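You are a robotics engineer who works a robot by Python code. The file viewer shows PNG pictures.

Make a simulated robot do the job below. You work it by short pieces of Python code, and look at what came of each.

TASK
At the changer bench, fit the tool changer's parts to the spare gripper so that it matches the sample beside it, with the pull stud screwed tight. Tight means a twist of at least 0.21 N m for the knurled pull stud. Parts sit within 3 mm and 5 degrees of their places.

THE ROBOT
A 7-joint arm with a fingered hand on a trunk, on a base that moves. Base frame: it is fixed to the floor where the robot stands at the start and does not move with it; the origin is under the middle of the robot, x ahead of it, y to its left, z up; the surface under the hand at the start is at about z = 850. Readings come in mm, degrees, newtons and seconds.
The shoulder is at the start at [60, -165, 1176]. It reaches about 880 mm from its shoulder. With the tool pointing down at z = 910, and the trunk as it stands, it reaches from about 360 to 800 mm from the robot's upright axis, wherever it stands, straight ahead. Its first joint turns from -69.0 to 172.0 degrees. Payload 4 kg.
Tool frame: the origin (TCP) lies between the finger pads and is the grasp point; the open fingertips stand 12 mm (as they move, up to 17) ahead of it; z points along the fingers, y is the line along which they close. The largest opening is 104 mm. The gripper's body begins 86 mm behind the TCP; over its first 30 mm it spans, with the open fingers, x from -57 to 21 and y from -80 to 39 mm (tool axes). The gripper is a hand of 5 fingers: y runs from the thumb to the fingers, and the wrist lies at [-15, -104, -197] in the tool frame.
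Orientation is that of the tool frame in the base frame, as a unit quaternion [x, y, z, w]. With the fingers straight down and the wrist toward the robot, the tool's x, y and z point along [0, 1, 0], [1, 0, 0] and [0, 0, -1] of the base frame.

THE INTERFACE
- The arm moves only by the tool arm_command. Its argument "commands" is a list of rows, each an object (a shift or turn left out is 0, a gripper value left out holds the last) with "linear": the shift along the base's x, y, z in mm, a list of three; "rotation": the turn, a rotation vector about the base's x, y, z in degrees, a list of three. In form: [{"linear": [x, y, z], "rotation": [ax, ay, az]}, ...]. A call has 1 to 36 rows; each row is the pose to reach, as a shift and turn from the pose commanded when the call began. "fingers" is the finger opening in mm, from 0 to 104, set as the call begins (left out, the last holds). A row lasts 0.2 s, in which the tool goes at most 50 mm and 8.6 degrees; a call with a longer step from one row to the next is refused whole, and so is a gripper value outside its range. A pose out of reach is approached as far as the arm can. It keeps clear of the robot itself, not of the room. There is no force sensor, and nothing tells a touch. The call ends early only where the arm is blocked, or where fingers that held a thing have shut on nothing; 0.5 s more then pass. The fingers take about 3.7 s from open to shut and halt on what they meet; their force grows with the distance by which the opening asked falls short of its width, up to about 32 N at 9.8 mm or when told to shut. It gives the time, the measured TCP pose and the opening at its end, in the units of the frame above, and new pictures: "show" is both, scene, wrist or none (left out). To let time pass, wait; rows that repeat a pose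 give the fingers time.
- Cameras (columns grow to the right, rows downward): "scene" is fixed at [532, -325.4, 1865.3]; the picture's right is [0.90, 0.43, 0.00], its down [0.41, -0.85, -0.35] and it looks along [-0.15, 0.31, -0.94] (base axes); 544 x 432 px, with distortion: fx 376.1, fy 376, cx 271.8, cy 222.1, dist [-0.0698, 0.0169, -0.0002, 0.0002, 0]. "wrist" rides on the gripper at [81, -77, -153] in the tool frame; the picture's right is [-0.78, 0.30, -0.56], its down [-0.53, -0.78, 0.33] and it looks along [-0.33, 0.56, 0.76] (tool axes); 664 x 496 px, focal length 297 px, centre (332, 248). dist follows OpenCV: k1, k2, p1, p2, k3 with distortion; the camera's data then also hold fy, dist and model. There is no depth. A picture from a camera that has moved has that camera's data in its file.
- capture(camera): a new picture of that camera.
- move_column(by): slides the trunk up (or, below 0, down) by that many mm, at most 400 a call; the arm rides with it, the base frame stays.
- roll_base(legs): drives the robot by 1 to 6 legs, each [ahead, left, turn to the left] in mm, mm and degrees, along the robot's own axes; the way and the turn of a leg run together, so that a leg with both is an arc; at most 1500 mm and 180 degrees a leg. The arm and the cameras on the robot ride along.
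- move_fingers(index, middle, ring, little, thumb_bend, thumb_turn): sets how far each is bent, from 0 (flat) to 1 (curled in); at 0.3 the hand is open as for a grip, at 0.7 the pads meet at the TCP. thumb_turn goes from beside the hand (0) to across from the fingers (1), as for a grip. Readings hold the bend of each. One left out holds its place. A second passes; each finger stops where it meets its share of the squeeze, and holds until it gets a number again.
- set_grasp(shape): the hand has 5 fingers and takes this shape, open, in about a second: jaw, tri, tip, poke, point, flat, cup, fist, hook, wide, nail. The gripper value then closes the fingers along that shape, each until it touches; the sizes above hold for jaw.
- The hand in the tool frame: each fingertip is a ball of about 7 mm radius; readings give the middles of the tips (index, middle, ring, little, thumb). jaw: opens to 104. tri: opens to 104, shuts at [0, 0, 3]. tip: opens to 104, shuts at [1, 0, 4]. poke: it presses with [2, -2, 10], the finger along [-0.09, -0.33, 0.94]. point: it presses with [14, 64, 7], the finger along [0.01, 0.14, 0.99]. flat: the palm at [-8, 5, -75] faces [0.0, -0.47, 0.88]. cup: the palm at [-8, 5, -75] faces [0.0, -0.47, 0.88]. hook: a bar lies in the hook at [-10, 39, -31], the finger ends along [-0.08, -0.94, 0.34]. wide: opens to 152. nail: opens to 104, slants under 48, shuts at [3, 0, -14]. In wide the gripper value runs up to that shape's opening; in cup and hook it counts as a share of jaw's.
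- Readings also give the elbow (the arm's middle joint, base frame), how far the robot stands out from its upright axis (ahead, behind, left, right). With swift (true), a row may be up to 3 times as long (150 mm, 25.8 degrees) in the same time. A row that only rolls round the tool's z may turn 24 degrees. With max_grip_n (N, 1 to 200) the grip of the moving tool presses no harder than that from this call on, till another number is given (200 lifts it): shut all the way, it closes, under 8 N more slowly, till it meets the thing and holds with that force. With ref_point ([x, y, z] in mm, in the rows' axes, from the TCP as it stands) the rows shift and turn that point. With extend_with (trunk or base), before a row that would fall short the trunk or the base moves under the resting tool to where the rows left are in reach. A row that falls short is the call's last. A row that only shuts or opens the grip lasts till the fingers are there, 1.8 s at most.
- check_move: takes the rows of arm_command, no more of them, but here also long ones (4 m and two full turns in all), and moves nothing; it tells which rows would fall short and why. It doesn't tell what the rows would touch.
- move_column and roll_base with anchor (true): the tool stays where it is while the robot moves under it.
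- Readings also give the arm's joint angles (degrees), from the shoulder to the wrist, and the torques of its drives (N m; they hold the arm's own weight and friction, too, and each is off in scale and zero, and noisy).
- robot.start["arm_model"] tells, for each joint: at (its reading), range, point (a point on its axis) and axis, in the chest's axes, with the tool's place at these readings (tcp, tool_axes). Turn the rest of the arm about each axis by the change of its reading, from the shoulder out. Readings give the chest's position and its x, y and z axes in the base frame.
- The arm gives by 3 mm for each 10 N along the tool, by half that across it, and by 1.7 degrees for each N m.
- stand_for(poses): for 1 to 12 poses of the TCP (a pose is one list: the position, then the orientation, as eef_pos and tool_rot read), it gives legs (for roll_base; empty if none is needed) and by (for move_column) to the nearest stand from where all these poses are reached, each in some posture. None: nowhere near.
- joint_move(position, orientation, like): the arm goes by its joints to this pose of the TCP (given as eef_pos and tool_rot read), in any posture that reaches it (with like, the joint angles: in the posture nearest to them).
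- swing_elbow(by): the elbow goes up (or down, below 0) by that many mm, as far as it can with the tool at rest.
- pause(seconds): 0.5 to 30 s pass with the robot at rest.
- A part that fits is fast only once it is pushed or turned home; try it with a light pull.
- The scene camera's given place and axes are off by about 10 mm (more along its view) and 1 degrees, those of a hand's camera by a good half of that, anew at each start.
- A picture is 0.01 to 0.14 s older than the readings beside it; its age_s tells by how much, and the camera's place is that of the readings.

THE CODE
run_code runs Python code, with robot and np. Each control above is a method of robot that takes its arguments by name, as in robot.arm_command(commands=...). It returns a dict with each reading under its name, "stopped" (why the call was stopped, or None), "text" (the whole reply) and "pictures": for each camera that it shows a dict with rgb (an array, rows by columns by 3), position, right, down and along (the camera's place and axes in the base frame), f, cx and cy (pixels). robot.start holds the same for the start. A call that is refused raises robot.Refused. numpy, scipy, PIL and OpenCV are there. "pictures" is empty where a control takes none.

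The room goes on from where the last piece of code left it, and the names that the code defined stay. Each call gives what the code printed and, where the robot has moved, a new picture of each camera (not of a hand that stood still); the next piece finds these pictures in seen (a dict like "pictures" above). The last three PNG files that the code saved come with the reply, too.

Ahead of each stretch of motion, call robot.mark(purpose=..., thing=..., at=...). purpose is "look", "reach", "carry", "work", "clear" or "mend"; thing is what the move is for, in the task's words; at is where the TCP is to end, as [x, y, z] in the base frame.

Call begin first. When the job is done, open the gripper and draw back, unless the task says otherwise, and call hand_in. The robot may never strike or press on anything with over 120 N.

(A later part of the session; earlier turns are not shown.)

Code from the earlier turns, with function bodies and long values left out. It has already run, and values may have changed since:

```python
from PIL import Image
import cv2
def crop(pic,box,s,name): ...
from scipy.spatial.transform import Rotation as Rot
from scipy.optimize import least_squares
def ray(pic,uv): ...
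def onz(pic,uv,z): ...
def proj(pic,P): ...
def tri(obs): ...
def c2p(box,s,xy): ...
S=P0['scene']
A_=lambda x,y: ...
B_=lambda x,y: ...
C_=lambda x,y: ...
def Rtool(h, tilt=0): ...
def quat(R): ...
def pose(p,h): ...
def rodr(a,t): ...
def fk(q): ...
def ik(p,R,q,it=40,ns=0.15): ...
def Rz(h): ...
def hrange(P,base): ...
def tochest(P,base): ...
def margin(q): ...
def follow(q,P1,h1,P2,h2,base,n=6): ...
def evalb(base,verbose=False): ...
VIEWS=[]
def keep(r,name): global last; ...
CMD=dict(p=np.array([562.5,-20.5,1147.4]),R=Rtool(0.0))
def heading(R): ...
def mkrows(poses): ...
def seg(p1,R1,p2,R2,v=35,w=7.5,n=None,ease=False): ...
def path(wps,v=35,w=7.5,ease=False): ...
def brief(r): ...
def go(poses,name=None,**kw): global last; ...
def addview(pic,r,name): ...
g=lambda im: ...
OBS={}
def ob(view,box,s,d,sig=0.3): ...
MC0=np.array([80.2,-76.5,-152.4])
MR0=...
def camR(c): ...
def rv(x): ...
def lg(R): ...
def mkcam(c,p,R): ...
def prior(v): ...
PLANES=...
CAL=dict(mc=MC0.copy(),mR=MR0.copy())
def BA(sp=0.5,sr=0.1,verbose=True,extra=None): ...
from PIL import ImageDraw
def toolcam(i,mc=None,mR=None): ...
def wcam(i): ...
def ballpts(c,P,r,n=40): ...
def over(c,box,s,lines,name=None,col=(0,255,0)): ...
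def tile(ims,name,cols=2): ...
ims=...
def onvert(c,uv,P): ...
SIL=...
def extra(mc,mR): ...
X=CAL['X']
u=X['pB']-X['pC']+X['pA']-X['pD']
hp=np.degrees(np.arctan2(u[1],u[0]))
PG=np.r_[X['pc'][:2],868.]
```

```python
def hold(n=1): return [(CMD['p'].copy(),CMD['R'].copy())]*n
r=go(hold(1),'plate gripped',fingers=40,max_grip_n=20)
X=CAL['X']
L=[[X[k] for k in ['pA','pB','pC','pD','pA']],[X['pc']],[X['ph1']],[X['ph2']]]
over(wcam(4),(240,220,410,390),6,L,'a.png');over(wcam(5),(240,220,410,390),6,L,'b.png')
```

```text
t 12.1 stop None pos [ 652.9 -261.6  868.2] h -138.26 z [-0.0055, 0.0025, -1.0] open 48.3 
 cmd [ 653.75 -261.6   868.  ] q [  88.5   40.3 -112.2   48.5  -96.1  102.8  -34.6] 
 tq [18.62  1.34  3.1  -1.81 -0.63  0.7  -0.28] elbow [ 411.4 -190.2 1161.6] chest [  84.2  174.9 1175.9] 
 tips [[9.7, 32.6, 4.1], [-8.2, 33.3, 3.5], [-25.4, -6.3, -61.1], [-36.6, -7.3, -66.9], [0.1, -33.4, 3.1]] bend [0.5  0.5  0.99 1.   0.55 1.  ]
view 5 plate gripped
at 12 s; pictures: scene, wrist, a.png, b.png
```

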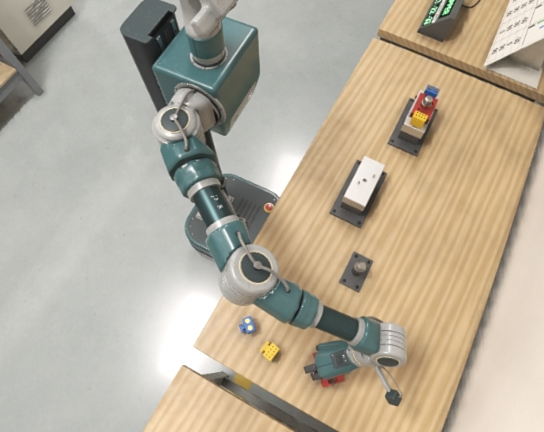

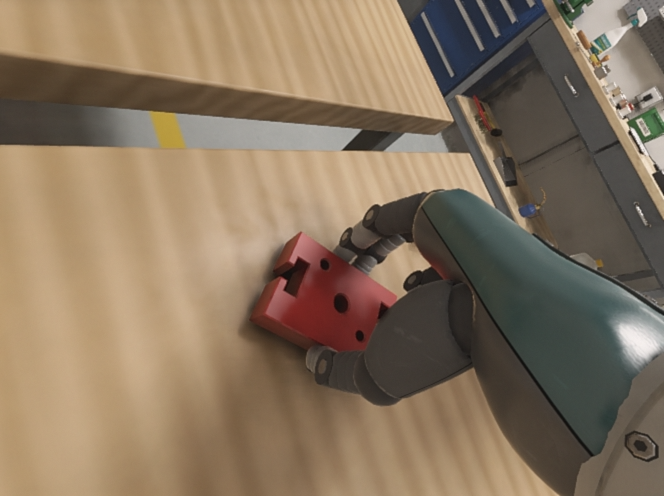

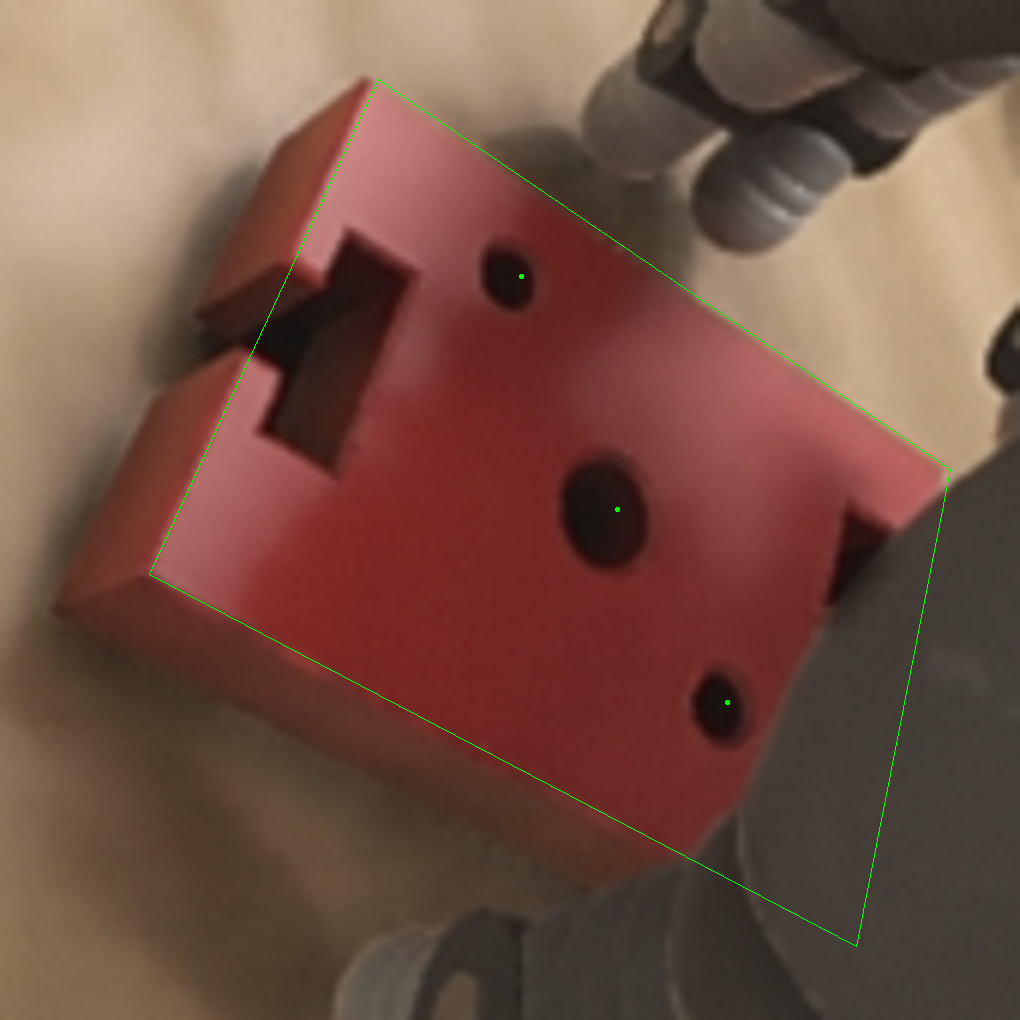

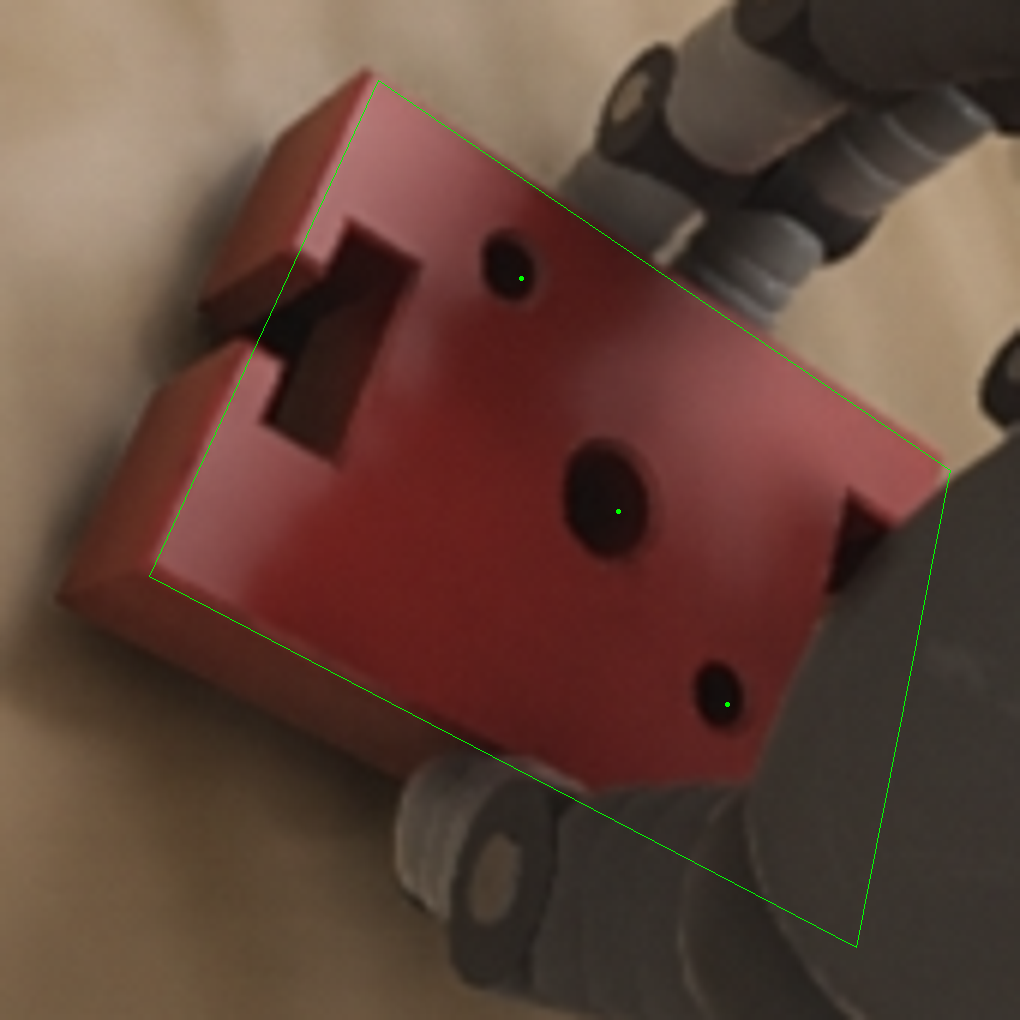

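```python
ob(4,(240,220),6,dict(pc=(604,511),ph1=(718,708),ph2=(507,276)),.2)
ob(4,(240,220),6,dict(pA=(368,76),pB=(143,574)),.4)
ob('S',(320,70),7,dict(t_nr=(168,886),t_fr=(313,955),t_nl=(316,601),t_fl=(456,665)),.5)
ob(1,(0,0),1,dict(t_nr=(36,313),t_fr=(90,258)),1.)
BA(extra=extra,verbose=False);X=CAL['X'];print(CAL['mc'],X['pc'],X['t_nr'],X['t_fr'])
zt=(X['t_nr'][2]+X['t_fr'][2])/2
print([onz(CAL['cams']['S'],A_(*p),zt) for p in [(316,601),(456,665),(313,955),(168,886),(313,772),(268,799),(373,754)]])
crop(VIEWS[1]['pic'],(0,200,130,355),7,'a.png')
from scipy.interpolate import PchipInterpolator
def flow(wps,v=38,w=7.8):
    # smooth path through waypoints (p,heading), from the commanded pose
    h0=CMD.get('h',heading(CMD['R']));h0+=((heading(CMD['R'])-h0+180)%360-180)
    A=np.array([np.r_[CMD['p'],h0]]+[np.r_[p,h] for p,h in wps],float)
    d=np.maximum(np.linalg.norm(np.diff(A[:,:3],axis=0),axis=1)/v,np.abs(np.diff(A[:,3]))/w);s=np.r_[0,np.cumsum(d)]
    F=PchipInterpolator(s,A)(np.linspace(0,s[-1],600))
    d=np.maximum(np.linalg.norm(np.diff(F[:,:3],axis=0),axis=1)/v,np.abs(np.diff(F[:,3]))/w);s=np.r_[0,np.cumsum(d)]
    n=max(0,int(np.ceil(s[-1]-2)));wts=np.r_[.3,.7,np.ones(n),.7,.3];ss=np.cumsum(wts)/wts.sum()
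    G=np.stack([np.interp(ss*s[-1],s,F[:,k]) for k in range(4)],1)
    t0=lg(Rtool(h0).T@CMD['R'])
    return [(g[:3],Rtool(g[3])@rv(t0*(1-u))) for g,u in zip(G,ss)]
ps=flow([(PG+[0,0,40],-138),((625,-130,985),-100),((550,180,1005),-2.5)])
print(len(ps),robot.check_move(commands=mkrows(ps))['text'])
```

```text
[  83.84  -75.57 -149.34] [ 654.07 -261.87  871.59] [509.15 145.85 940.06] [570.22 144.8  937.88]
[array([515.65, 289.84, 938.97]), array([576.54, 287.67, 938.97]), array([570.67, 144.69, 938.97]), array([510.  , 146.71, 938.97]), array([542.38, 217.39, 938.97]), array([530.85, 198.53, 938.97]), array([560.76, 235.38, 938.97])]
21 every row is in reach
fingertips at the last pose, as now bent (base frame): [[581.0, 188.0, 1001.0], [581.0, 171.0, 1001.0], [541.0, 156.0, 1066.0], [540.0, 145.0, 1072.0], [517.0, 182.0, 1002.0]]
at 12 s; pictures: scene, wrist, a.png
```

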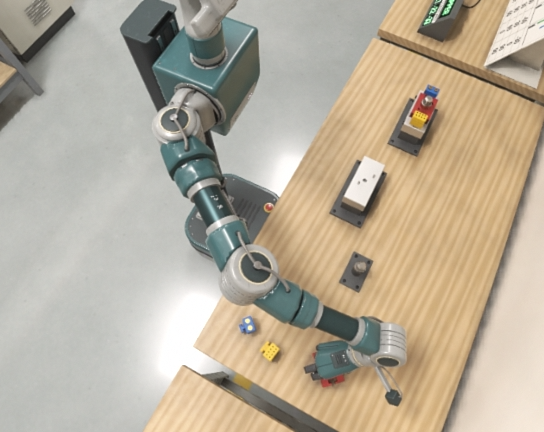

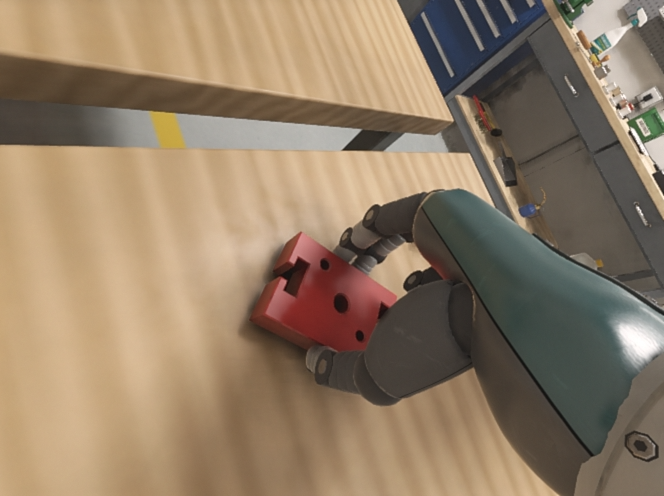

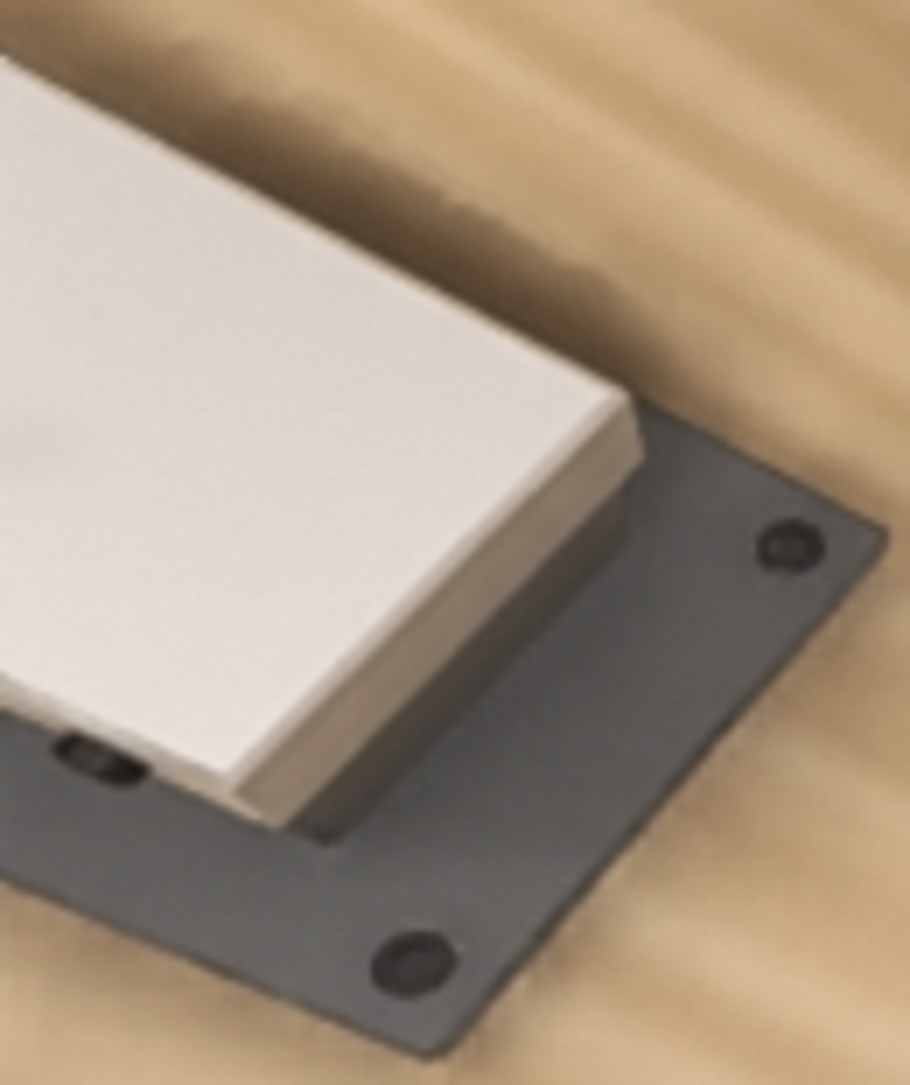

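```python
robot.mark(purpose='carry',thing='red changer plate',at=[542.4,217.4,955.5])
ps=flow([(PG+[0,0,40],-138),((622,-130,995),-100),((546,180,1008),-2.5)])
r=go(ps,'plate near gripper')
crop(VIEWS[6]['pic'],(120,180,420,420),4,'a.png')
```

```text
t 16.8 stop None pos [ 543.4  180.  1009.4] h -2.43 z [-0.0043, -0.0013, -1.0] open 47.4 
 cmd [ 546.  180. 1008.] q [ 111.    30.1 -105.5  125.5 -114.9   81.3  -78.7] 
 tq [14.42 -0.15  6.45 -2.28 -1.18  0.25 -0.17] elbow [ 426.2 -141.9 1279.6] chest [  83.1  176.8 1176.7] 
 tips [[9.5, 32.3, 4.2], [-8.2, 33.3, 3.5], [-26.2, -4.8, -66.8], [-36.8, -5.3, -70.5], [0.9, -32.3, 3.1]] bend [0.5  0.5  1.   1.   0.55 1.  ]
view 6 plate near gripper
at 17 s; pictures: scene, wrist, a.png
```

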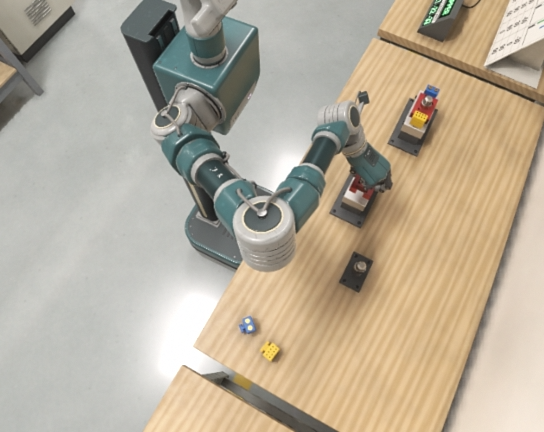

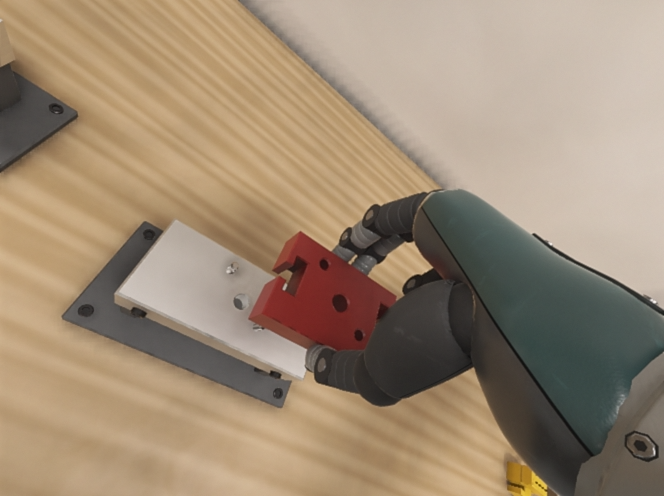

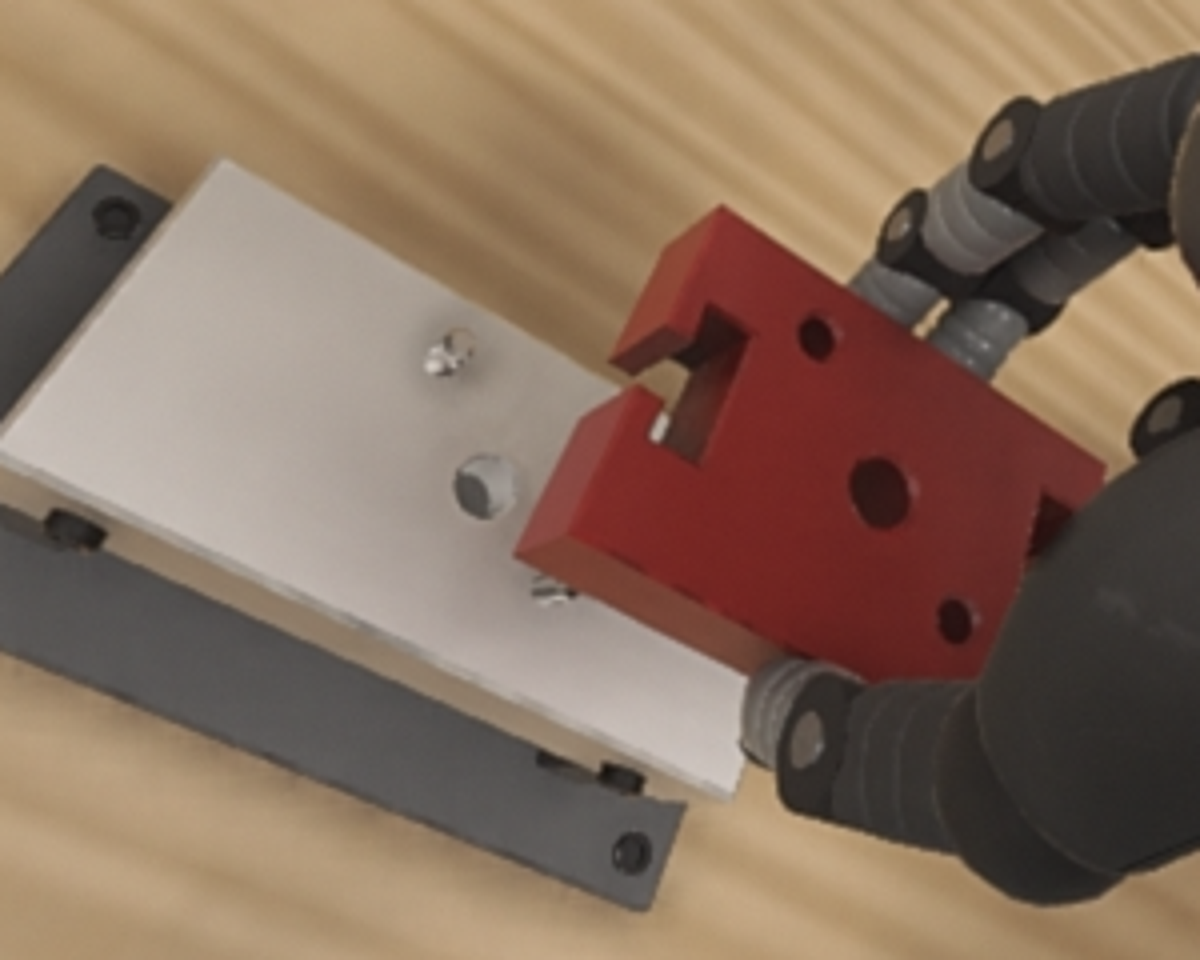

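```python
from scipy.ndimage import map_coordinates,gaussian_filter1d,spline_filter
def prep(pic):
    if '_sp' not in pic: pic['_sp']=[spline_filter(pic['rgb'][...,k].astype(float),3) for k in range(3)]
    return pic['_sp']
def line(a,b,n=8,lo=.12,hi=.88):
    a=np.array(a,float);b=np.array(b,float);t=np.linspace(lo,hi,n)[:,None];d=(b-a)/np.linalg.norm(b-a)
    return np.hstack([a+(b-a)*t,np.tile(d,(n,1))])
def circ(c,r,n=16,a0=0,a1=360):
    t=np.radians(np.linspace(a0,a1,n,endpoint=(a1-a0)%360!=0));z=0*t
    return np.hstack([np.array(c,float)+r*np.stack([np.cos(t),np.sin(t),z],1),np.stack([-np.sin(t),np.cos(t),z],1)])
def xf(E,p,R): return np.hstack([E[:,:3]@R.T+p,E[:,3:]@R.T])
def search(c,pic,E,rad):
    uv=proj(c,E[:,:3]);t=proj(c,E[:,:3]+.1*E[:,3:])-uv;t/=np.linalg.norm(t,axis=1)[:,None];n=np.stack([-t[:,1],t[:,0]],1)
    s=np.arange(-rad-1,rad+1.01,.1);G=0
    for ch in prep(pic):
        pr=0
        for k in(-.7,0,.7):
            Q=uv[:,None]+n[:,None]*s[None,:,None]+k*t[:,None]
            pr=pr+map_coordinates(ch,[Q[...,1],Q[...,0]],order=3,prefilter=False,mode='nearest')/3
        G=G+(gaussian_filter1d(pr,4,axis=1,order=1)*10)**2
    G=np.sqrt(G)[:,10:-10];s=s[10:-10];j=G.argmax(1);g=G.max(1)
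    ok=(j>0)&(j<len(s)-1)&(g>3)&(uv[:,0]>2)&(uv[:,1]>2)&(uv[:,0]<pic['rgb'].shape[1]-3)&(uv[:,1]<pic['rgb'].shape[0]-3)
    return uv+n*s[j][:,None],n,ok*np.minimum(1,g/15)
def efit(fun,x0,rads=(4,2.5,1.5,1.2),prior_=None):
    # fun(x)-> list of (cam,pic,E)
    x=np.array(x0,float)
    for rad in rads:
        M=[search(c,p,E,rad) for c,p,E in fun(x)]
        def f(x):
            r=[((proj(c,E[:,:3])-q)*n).sum(1)*w/.25 for (c,p,E),(q,n,w) in zip(fun(x),M)]
            if prior_: r.append(prior_(x))
            return np.concatenate(r)
        s=least_squares(f,x,loss='cauchy' if rad<3 else 'soft_l1',f_scale=1.5);x=s.x
    sd=np.sqrt(np.diag(np.linalg.pinv(s.jac.T@s.jac)))
    print('edge fit: n',sum((m[2]>0).sum() for m in M),'of',sum(len(m[2]) for m in M),'med px %.2f'%(np.median(np.abs(s.fun[s.fun!=0]))*.25))
    return x,sd
def dots(c,E,box,s,name=None):
    im=Image.fromarray(c['rgb']).crop(box);im=im.resize((im.width*s,im.height*s),Image.BICUBIC);d=ImageDraw.Draw(im)
    for u,v in (proj(c,E[:,:3])-box[:2]+.5)*s-.5: d.ellipse([u-1.2,v-1.2,u+1.2,v+1.2],fill=(0,255,0))
    if name: im.save(name)
    return im
ob(6,(120,180),4,dict(g_fl=(116,218),g_nr=(631,853)),.3)
ob(6,(0,0),1,dict(g_nl=(85.5,310.5),m_fr=(56,108.5)),.7)
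ob('S',(320,70),7,dict(m_fr=(669,569),g_fl=(440,724)),.4)
ob(1,(0,200),7,dict(t_nr=(230,793),t_fr=(631,393)),.5)
ob(6,(120,180),4,dict(t_nr=(733,802),t_fl=(224,155)),.5)
PLANES.append(['t_nr','t_fr','t_fl','t_nl']);PLANES[4]=['g_fr','g_nr','g_fl','g_nl','m_fr']
BA(extra=extra);X=CAL['X']
loc=lambda P:Rz(-hp)@(P-X['pc'])
print([loc(onz(wcam(3),c2p((205,262),8,p),X['pc'][2]))[:2] for p in [(353,252),(432,294),(333,500),(254,459),(283,402),(240,381),(290,294),(326,316),(893,494),(953,524),(863,814),(795,779),(877,750),(909,765),(962,600),(931,590)]])
crop(VIEWS[6]['pic'],(215,250,285,345),12,'a.png')
```

```text
cost 28.86932510161591 dof 148
mount [ 3.57  0.78  3.05  0.12 -0.06  0.27] [0.79 0.95 1.06 0.12 0.1  0.14]
scene [-2.86 14.98 -5.55 -0.03  0.46  0.68] [7.25 4.72 3.6  0.27 0.42 0.15]
0 [-0.05 -0.34  0.32 -0.02 -0.04 -0.08]
1 [-0.02  0.07 -0.13  0.02  0.02  0.06]
2 [-0.01  0.13 -0.31  0.04  0.02 -0.12]
3 [ 0.66 -0.09  0.05 -0.03 -0.02  0.05]
4 [-0.64  0.19  0.08 -0.    0.02  0.01]
6 [ 0.07  0.    0.01 -0.01 -0.    0.04]
pc [ 654.09 -261.81  871.61] [0.58 0.44 1.05] {}
ph1 [ 650.44 -239.39  871.72] [0.55 0.43 1.04] {}
ph2 [ 654.14 -287.5   871.62] [0.61 0.46 1.05] {}
b1 [ 423.36 -253.54  891.18] [0.57 0.74 2.05] {}
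b2 [ 436.15 -265.85  891.19] [0.58 0.79 2.05] {}
s_nl [607.74  37.   855.76] [0.66 0.69 1.12] {}
s_fl [645.78  35.65 855.77] [0.7  0.73 1.12] {}
s_nr [604.84 -41.02 855.77] [0.55 0.57 1.11] {}
s_fr [643.01 -42.4  855.76] [0.58 0.61 1.11] {}
pA [ 661.17 -311.44  871.66] [0.67 0.53 1.05] {}
pB [ 702.55 -274.09  871.67] [0.71 0.53 1.05] {3: [1.0, -0.5], 4: [-0.6, 0.1]}
pC [ 647.08 -212.29  871.63] [0.63 0.56 1.05] {}
pD [ 605.61 -248.79  871.58] [0.6  0.47 1.05] {}
y1 [ 517.7  -283.44  889.08] [0.51 0.46 1.05] {}
y4 [ 512.91 -307.    889.11] [0.54 0.51 1.05] {}
y5 [ 507.9  -281.21  889.11] [0.51 0.46 1.05] {}
y8 [ 502.94 -304.86  889.14] [0.54 0.5  1.05] {}
j1 [ 498.59 -626.81  874.51] [1.23 1.6  1.61] {}
j2 [ 478.22 -642.91  874.5 ] [1.26 1.68 1.61] {}
j3 [ 462.93 -654.73  874.5 ] [1.29 1.74 1.61] {}
j4 [ 463.3  -724.03  874.5 ] [1.47 2.21 1.62] {}
g_fr [579.16 130.13 858.4 ] [0.89 0.75 1.57] {}
g_nr [500.59 132.92 858.4 ] [0.77 0.67 1.56] {}
t_nr [508.18 149.36 933.6 ] [0.8 0.7 1.5] {'S': [-0.7, -0.2]}
t_fr [572.27 147.11 933.61] [0.96 0.83 1.52] {}
t_fl [577.27 290.32 933.61] [1.2  0.92 1.52] {}
g_fl [585.26 308.41 858.41] [1.21 0.95 1.57] {}
m_fr [649.99 428.51 858.41] [1.67 1.45 1.57] {}
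[array([ 37.67, -11.42]), array([ 28.43, -11.48]), array([28.45, 11.35]), array([37.17, 11.2 ]), array([37.15,  5.13]), array([41.81,  5.2 ]), array([41.38, -4.61]), array([37.18, -4.34]), array([-28.98, -16.42]), array([-37.4 , -16.72]), array([-37.82,  16.04]), array([-28.87,  15.88]), array([-37.05,   9.47]), array([-41.34,   9.37]), array([-41.46,  -9.44]), array([-37.32,  -8.78])]
at 17 s; pictures: a.png
```

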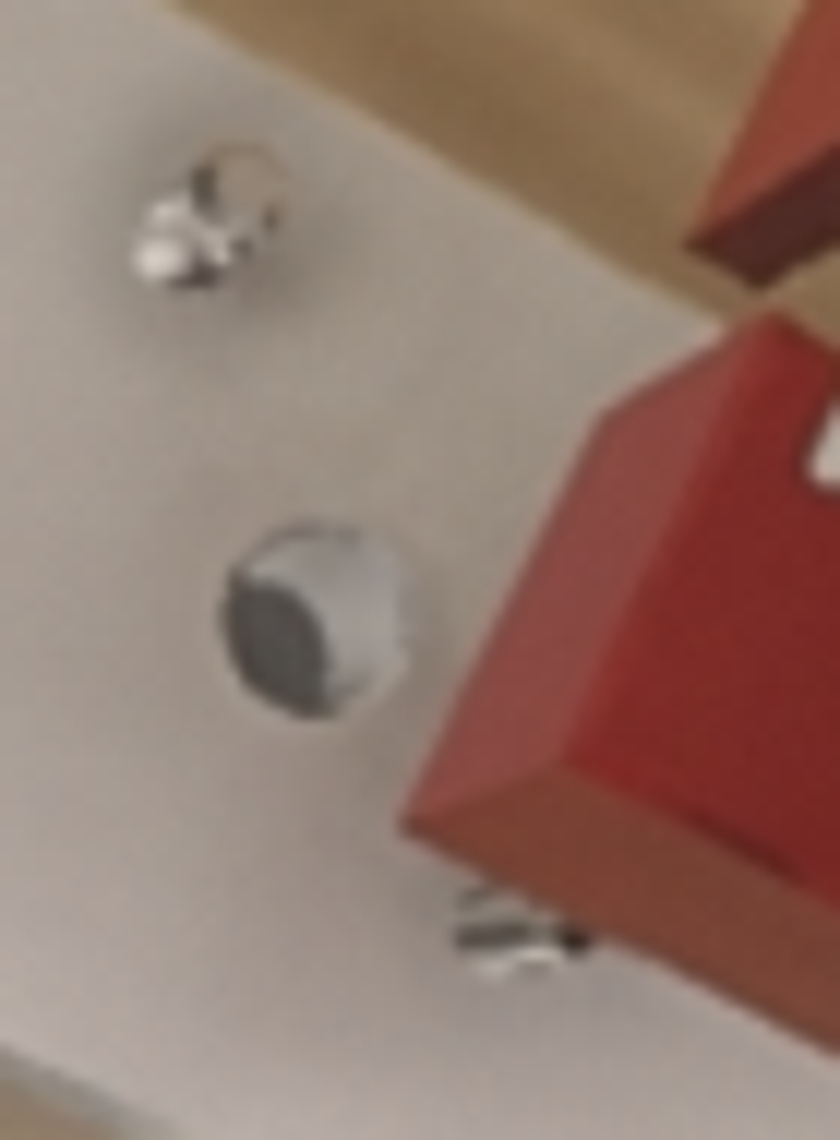

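```python
def plateE(mode,d=(42,28,20,28.6,37.4,11.3,4.8,16.3,9.3,5.6,3.3)):
    L,Wd,H,a,b,n1,n2,w1,w2,rc,rh=d   # origin: top centre, z up, +x narrow slot
    E=[line((L,-Wd,0),(-L,-Wd,0),24,.03,.97),line((L,-Wd,0),(L,-n2,0),6),line((L,Wd,0),(L,n2,0),6),
       circ((0,0,0),rc,20),circ((19,-17,0),rh,12),circ((-19,12,0),rh,12),
       line((a,-n1,0),(a,n1,0),8),line((a,-n1,0),(b,-n1,0),3,.25,.75),line((a,n1,0),(b,n1,0),3,.25,.75),line((b,-n1,0),(b,-n2,0),2,.35,.65),line((b,n1,0),(b,n2,0),2,.35,.65),
       line((-a,-w1,0),(-a,-4,0),4,.2,.8),line((-a,-w1,0),(-b,-w1,0),3,.25,.7)]
    if mode=='hand':
        E+=[line((L,Wd,0),(10,Wd,0),8),line((L,Wd,-H),(10,Wd,-H),10),line((L,-Wd,-H),(L,-n2,-H),8),line((L,Wd,-H),(L,n2,-H),8),line((L,-Wd,0),(L,-Wd,-H),6),line((L,n2,0),(L,n2,-H),6)]
    if mode=='full':
        E+=[line((L,Wd,0),(-L,Wd,0),20,.05,.85),line((-L,-Wd,0),(-L,-w2,0),6),line((-L,Wd,0),(-L,w2,0),5,.3,.9),line((-a,-4,0),(-a,w1,0),6),line((-a,w1,0),(-b,w1,0),3,.25,.75),
            line((-b,-w1,0),(-b,-w2,0),2,.35,.65),line((-b,w1,0),(-b,w2,0),2,.35,.65),line((L,Wd,-H),(-L,Wd,-H),12,.05,.8)]
        for sg in(1,-1): E+=[line((-b,sg*w2,0),(-L,sg*w2,0),2,.4,.6),line((b,sg*n2,0),(L,sg*n2,0),2,.4,.6)]
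    return np.vstack(E)
d0=np.array((42,28,20,28.6,37.4,11.3,4.8,16.3,9.3,5.6,3.3))
def fun(x):
    out=[]
    for k,(i,m) in enumerate([(2,'full'),(3,'full'),(4,'hand')]):
        y=x[11+6*k:17+6*k];out.append((wcam(i),VIEWS[i]['pic'],xf(plateE(m,x[:11]),X['pc']+y[:3],rv(y[3:])@Rz(hp))))
    return out
x,sd=efit(fun,np.r_[d0,np.zeros(18)],(2,1.5,1.2),lambda x:np.r_[(x[:11]-d0)/1,x[11:]/.7]);print(x[:11],sd[:11],x[11:].reshape(3,6));PD=x[:11]
FLIP=np.diag([1.,-1,-1])
def fit_hand(i,E,p0,R0,rads=(4,2.5,1.5,1.2),pr=None):
    c=toolcam(i)
    x,sd=efit(lambda x:[(c,VIEWS[i]['pic'],xf(E,p0+x[:3],rv(x[3:])@R0))],np.zeros(6),rads,pr)
    p,R=p0+x[:3],rv(x[3:])@R0;print('in hand',i,p,'drot',x[3:],'sd',sd);return p,R
for i in(4,5,6): HP=fit_hand(i,plateE('hand',PD),np.array([0,0,-3.5]),FLIP)
dots(toolcam(6),xf(plateE('hand',PD),*HP),(240,220,410,390),6,'a.png')
c=wcam(6)
for z in(933.6,934.6,935.6): print(onz(c,c2p((215,250),12,(316,620)),z),onz(c,c2p((215,250),12,(180,240)),z),onz(c,c2p((215,250),12,(508,930)),z))
print((X['t_nr']+X['t_fl'])/2,(X['g_nr']+X['g_fl'])/2,np.degrees(np.arctan2(*(X['t_fl']-X['t_fr'])[1::-1])),np.degrees(np.arctan2(*(X['g_fl']-X['g_fr'])[1::-1])))
```

```text
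edge fit: n 465 of 489 med px 0.16
[41.87 28.04 20.49 29.13 37.32 11.31  4.91 16.14  8.82  5.65  3.26] [0.09 0.06 0.23 0.08 0.12 0.08 0.09 0.1  0.13 0.06 0.05] [[ 0.04  0.13 -0.2   0.19 -1.19  0.18]
 [-0.13  0.4  -0.2  -0.75 -0.21  0.27]
 [ 0.5   0.15  0.66 -0.26  0.02  0.04]]
edge fit: n 134 of 151 med px 0.12
in hand 4 [ 0.85 -2.12 -4.18] drot [ 0.03  0.53 -0.12] sd [0.06 0.08 0.16 0.15 0.14 0.09]
edge fit: n 134 of 151 med px 0.13
in hand 5 [ 0.99 -0.84 -3.85] drot [-0.07  0.45 -0.49] sd [0.06 0.07 0.14 0.15 0.14 0.09]
edge fit: n 145 of 151 med px 0.11
in hand 6 [ 1.43 -0.65 -3.26] drot [-0.02 -0.06  0.03] sd [0.05 0.07 0.14 0.14 0.11 0.07]
[543.   220.27 933.6 ] [561.31 238.75 933.6 ] [530.5  200.71 933.6 ]
[542.69 220.48 934.6 ] [560.92 238.87 934.6 ] [530.24 201.01 934.6 ]
[542.37 220.69 935.6 ] [560.52 239.   935.6 ] [529.98 201.3  935.6 ]
[542.72 219.84 933.6 ] [542.93 220.67 858.4 ] 88.00001346496424 88.04119212965101
at 17 s; pictures: a.png
```

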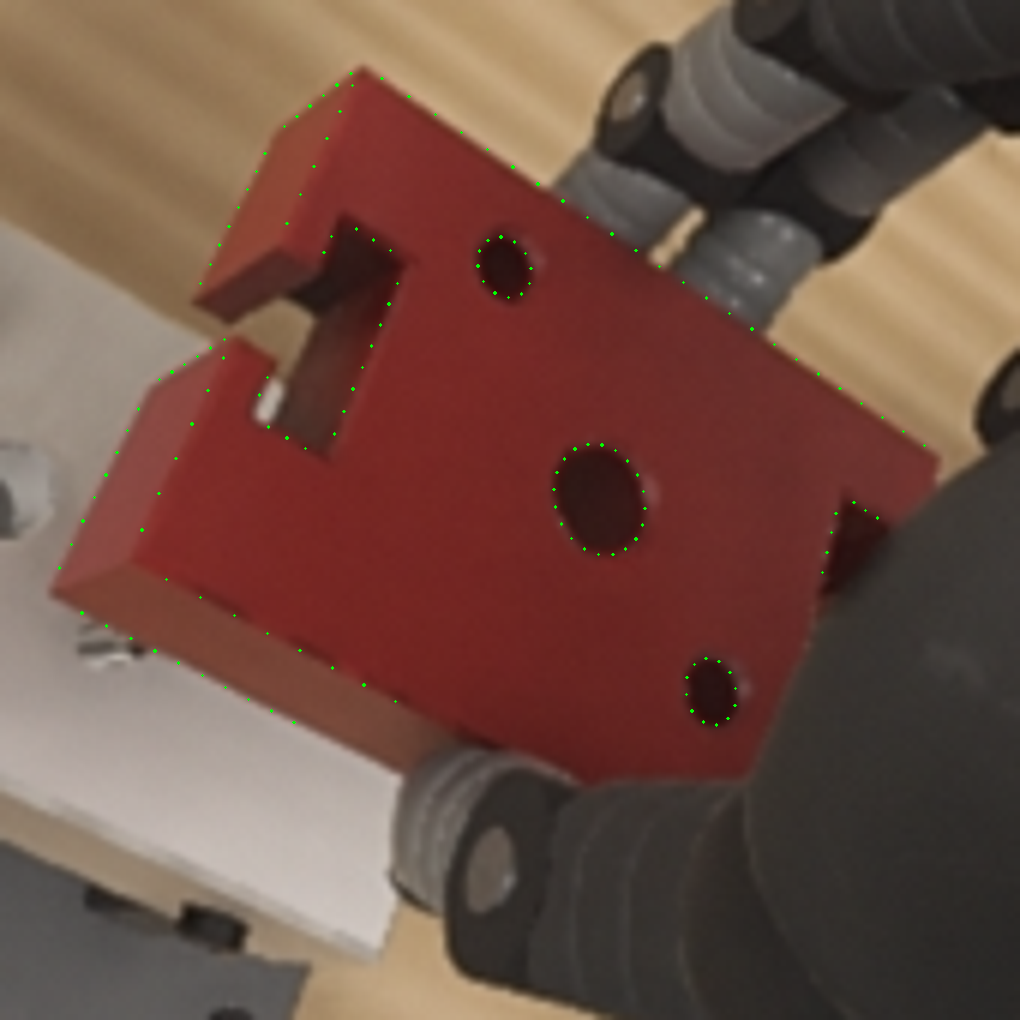

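```python
def plateS(mode,d=PD):
    E=plateE(mode,d);keep_=np.ones(len(E),bool);keep_[36:80]=False;return E[keep_]
PD=np.array((42,28,20,29.1,37.3,11.3,4.85,16.2,8.85,5.65,3.26))
HP=fit_hand(6,plateS('hand',PD),np.array([1,0,-3.5]),FLIP)
print('pin top',onvert(wcam(6),c2p((215,250),12,(240,185)),np.array([560.5,238.8,0])))
GC=np.array([542.7,220.4,934.6]);GH=88.0
def truepose(i): return CAL['T'][i] if i in CAL['T'] else prior(VIEWS[i])
def aim(i,HP,Pw,Rw,cur=None):
    # command that puts the held part (pose HP in tool) at world pose Pw,Rw
    p,R=truepose(i) if cur is None else cur
    Rt=Rw@HP[1].T;pt=Pw-Rt@HP[0]
    return VIEWS[i]['cp']+(pt-p),Rt@R.T@VIEWS[i]['cR']
pt,Rt=aim(6,HP,GC+[0,0,20+16],Rz(GH));print(pt,heading(Rt),Rt[:,2].round(4).tolist())
r=go(path([(pt+[0,-8,16],Rt,20),(pt,Rt,9)]),'plate over pins')
crop(VIEWS[7]['pic'],(130,180,430,440),4,'a.png')
```

```text
edge fit: n 101 of 107 med px 0.10
in hand 6 [ 1.52 -0.91 -3.81] drot [ 0.27 -0.03  0.03] sd [0.06 0.08 0.17 0.16 0.1  0.07]
pin top (np.float64(947.9767238870967), np.float64(0.18642794519961503))
[545.13 218.26 965.84] -2.126580459652632 [0.0082, 0.0019, -1.0]
t 18.9 stop None pos [542.8 217.4 965.4] h -2.11 z [0.0058, 0.0056, -1.0] open 47.4 
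 cmd [545.13 218.26 965.84] q [ 105.6   22.4 -107.8  122.5 -121.2   81.4  -72.1] 
 tq [15.43  0.82  6.08 -1.2  -1.12  0.35 -0.22] elbow [ 454.   -96.5 1259.7] chest [  83.2  177.2 1176.7] 
 tips [[9.5, 32.3, 4.2], [-8.2, 33.3, 3.5], [-26.2, -4.8, -66.8], [-36.8, -5.3, -70.5], [0.9, -32.3, 3.1]] bend [0.5  0.5  1.   1.   0.55 1.  ]
view 7 plate over pins
at 19 s; pictures: scene, wrist, a.png
```

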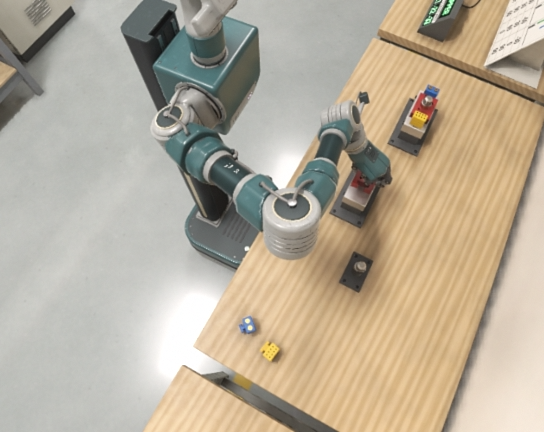

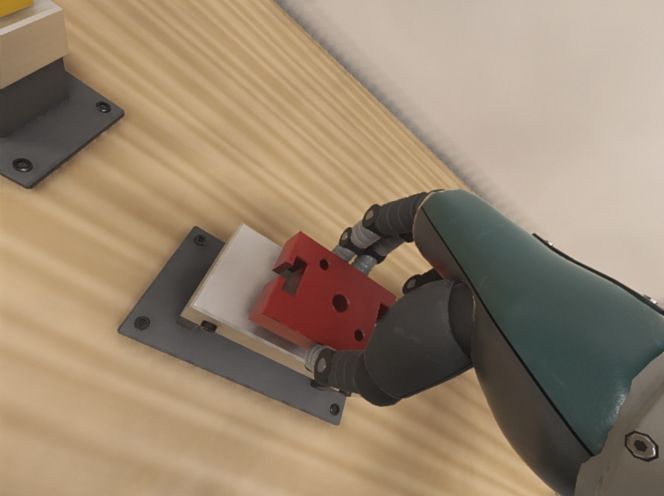

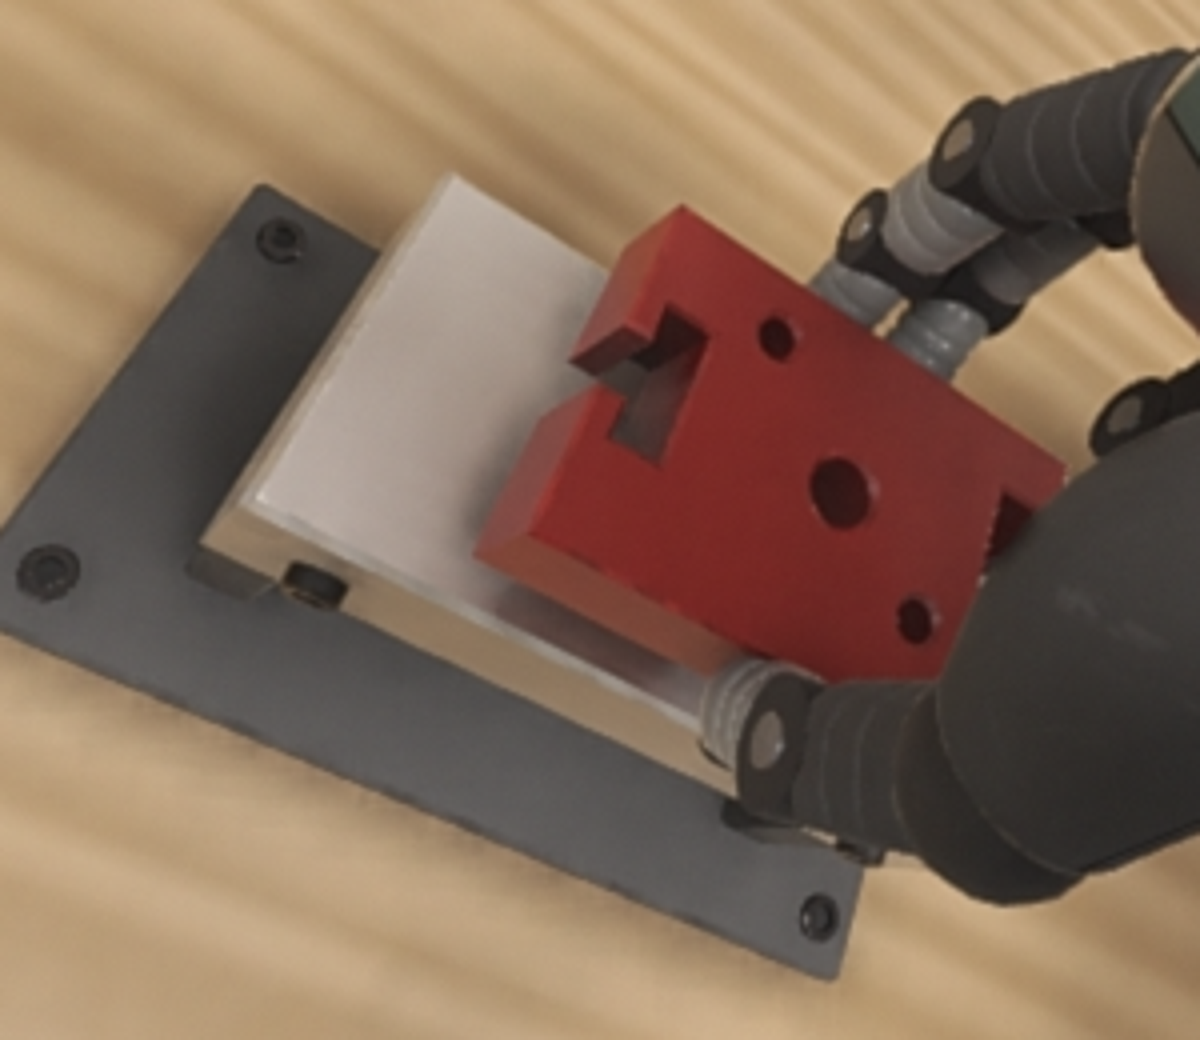

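```python
ob(7,(130,180),4,dict(g_fl=(281,241),g_nl=(48,572),g_nr=(818,917)),.3)
ob(7,(130,180),4,dict(t_fl=(452,171),t_nl=(245,502)),.5)
def blob(pic,uv,r):
    im=cv2.cvtColor(pic['rgb'],cv2.COLOR_RGB2GRAY).astype(float);u,v=uv
    for it in range(4):
        Y,X_=np.mgrid[:im.shape[0],:im.shape[1]];d=np.hypot(X_-u,Y-v);bg=np.median(im[(d>r)&(d<r+2)]);lo=np.percentile(im[d<r],35)
        w=np.clip((bg-im)/(bg-lo),0,1)*(d<r);w[w<.25]=0;u,v=(w*X_).sum()/w.sum(),(w*Y).sum()/w.sum()
    return u,v
for i,n,uv,rr in [(6,'g_nl',(85.5,310.5),10),(6,'m_fr',(56,108.5),8.5),(7,'m_fr',(103,107),9),(7,'m_nr',(22,165),12)]:
    b=blob(VIEWS[i]['pic'],uv,rr);print(n,b);ob(i,(0,0),1,{n:b},.4)
ob('S',(320,70),7,dict(m_nr=(505,496)),.4);PLANES[4].append('m_nr')
BA(extra=extra,verbose=False);X=CAL['X'];print(CAL['mc'],{k:X[k] for k in X if k[0] in 'tgm'})
print(onvert(wcam(7),c2p((130,180),4,(198,542)),X['t_nl']))
def gripE(d,i=7):
    L,Wd,H,BL,BW,BH,c,c2=d
    E=[line((L,-Wd+c,-c),(35 if i!=6 else -20,-Wd+c,-c),14),line((L,-Wd,-H),(L,Wd,-H),14,.1,.9),line((35,Wd,-H),(-40,Wd,-H),14),
       line((BL,-BW,-BH),(BL,BW,-BH),14),line((BL,BW,-BH),(-BL,BW,-BH),24),line((BL,-BW+c2,-BH+7),(BL-35,-BW+c2,-BH+7),5,.2,.7)]
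    if i==6: E+=[circ((0,0,-.5),5.3,14,-60,170),line((-L+c,Wd,-c),(-L+c,Wd-10,-c),4,.3,.9)]
    if i==7: E+=[line((L,-Wd,0),(L,-Wd,-H),5),line((L,Wd,-2*c),(0,Wd,-2*c),12)]
    return np.vstack(E)
g0=np.array([72,32,40,100,50,83,.5,.3])
def camat(i,y,base=None):
    p,R=truepose(i) if base is None else base;p=p+y[:3];R=rv(y[3:])@R
    return mkcam(VIEWS[i]['pic'],p+R@CAL['mc'],R@CAL['mR']),(p,R)
GC=onz(wcam(6),c2p((215,250),12,(316,620)),X['t_nl'][2]+1);print(GC)
def fun(x): return [(camat(i,x[12+6*k:18+6*k])[0],VIEWS[i]['pic'],xf(gripE(x[:8],i),GC+x[8:11],Rz(GH+x[11]))) for k,i in enumerate((6,7))]
x,sd=efit(fun,np.r_[g0,np.zeros(16)],(3,2,1.5),lambda x:np.r_[(x[:8]-g0)/[1,1,5,1,1,3,.3,.3],x[8:12]/2,x[12:]/np.tile([.3,.3,.3,.05,.05,.05],2)]);print(x[:8],x[8:12],x[12:].reshape(2,6),sd)
GD=x[:8];GC=GC+x[8:11];GH+=x[11];c7,T7=camat(7,x[18:24])
HP=fit_hand(7,plateS('hand',PD),np.array([1,0,-3.5]),FLIP)
print(GC,GH,'plate rel',T7[0]+T7[1]@HP[0]-GC,lg(T7[1]@HP[1]@Rz(-GH)))
dots(c7,xf(gripE(GD),GC,Rz(GH)),(110,210,360,440),4,'a.png');dots(camat(6,x[12:18])[0],xf(np.vstack([gripE(GD,6),circ((19,-17,0),3),circ((-19,12,0),3)]),GC,Rz(GH)),(55,210,320,420),5,'b.png')
```

```text
g_nl (np.float64(85.57208014334583), np.float64(310.0907313894771))
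m_fr (np.float64(55.55871559633028), np.float64(108.17737003058106))
m_fr (np.float64(103.00874510860092), np.float64(106.46791083791446))
m_nr (np.float64(22.0391061452514), np.float64(164.27885075818037))
[  83.87  -75.67 -149.24] {'g_fr': array([579.07, 129.8 , 859.14]), 'g_nr': array([500.71, 132.62, 859.13]), 't_nr': array([508.23, 149.06, 934.12]), 't_fr': array([572.18, 146.8 , 934.13]), 't_nl': array([513.99, 291.92, 934.12]), 't_fl': array([577.11, 289.62, 934.13]), 'g_fl': array([584.96, 307.38, 859.16]), 'g_nl': array([507.2 , 310.12, 859.15]), 'm_fr': array([649.59, 427.44, 859.15]), 'm_nr': array([571.61, 430.19, 859.15])}
(np.float64(897.1798210837435), np.float64(0.7338914760238554))
[542.61 220.   935.12]
edge fit: n 199 of 205 med px 0.07
[71.88 31.96 32.01 99.95 49.48 82.99  0.34  0.23] [-0.27  0.24  0.21 -0.04] [[ 0.03 -0.23 -0.03 -0.05  0.02  0.01]
 [-0.02  0.22  0.02 -0.   -0.   -0.01]] [0.35 0.17 0.45 0.48 0.26 0.76 0.14 0.29 0.41 0.44 1.08 0.05 0.22 0.34 0.26 0.08 0.05 0.04 0.22 0.34 0.25 0.05 0.05 0.04]
edge fit: n 104 of 107 med px 0.10
in hand 7 [ 1.64 -1.   -3.94] drot [ 0.3  -0.06  0.15] sd [0.06 0.08 0.16 0.16 0.11 0.07]
[542.34 220.24 935.33] 87.95691835252748 plate rel [-0.07  0.16 34.15] [ 0.32 -0.05 -0.19]
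at 19 s; pictures: a.png, b.png
```

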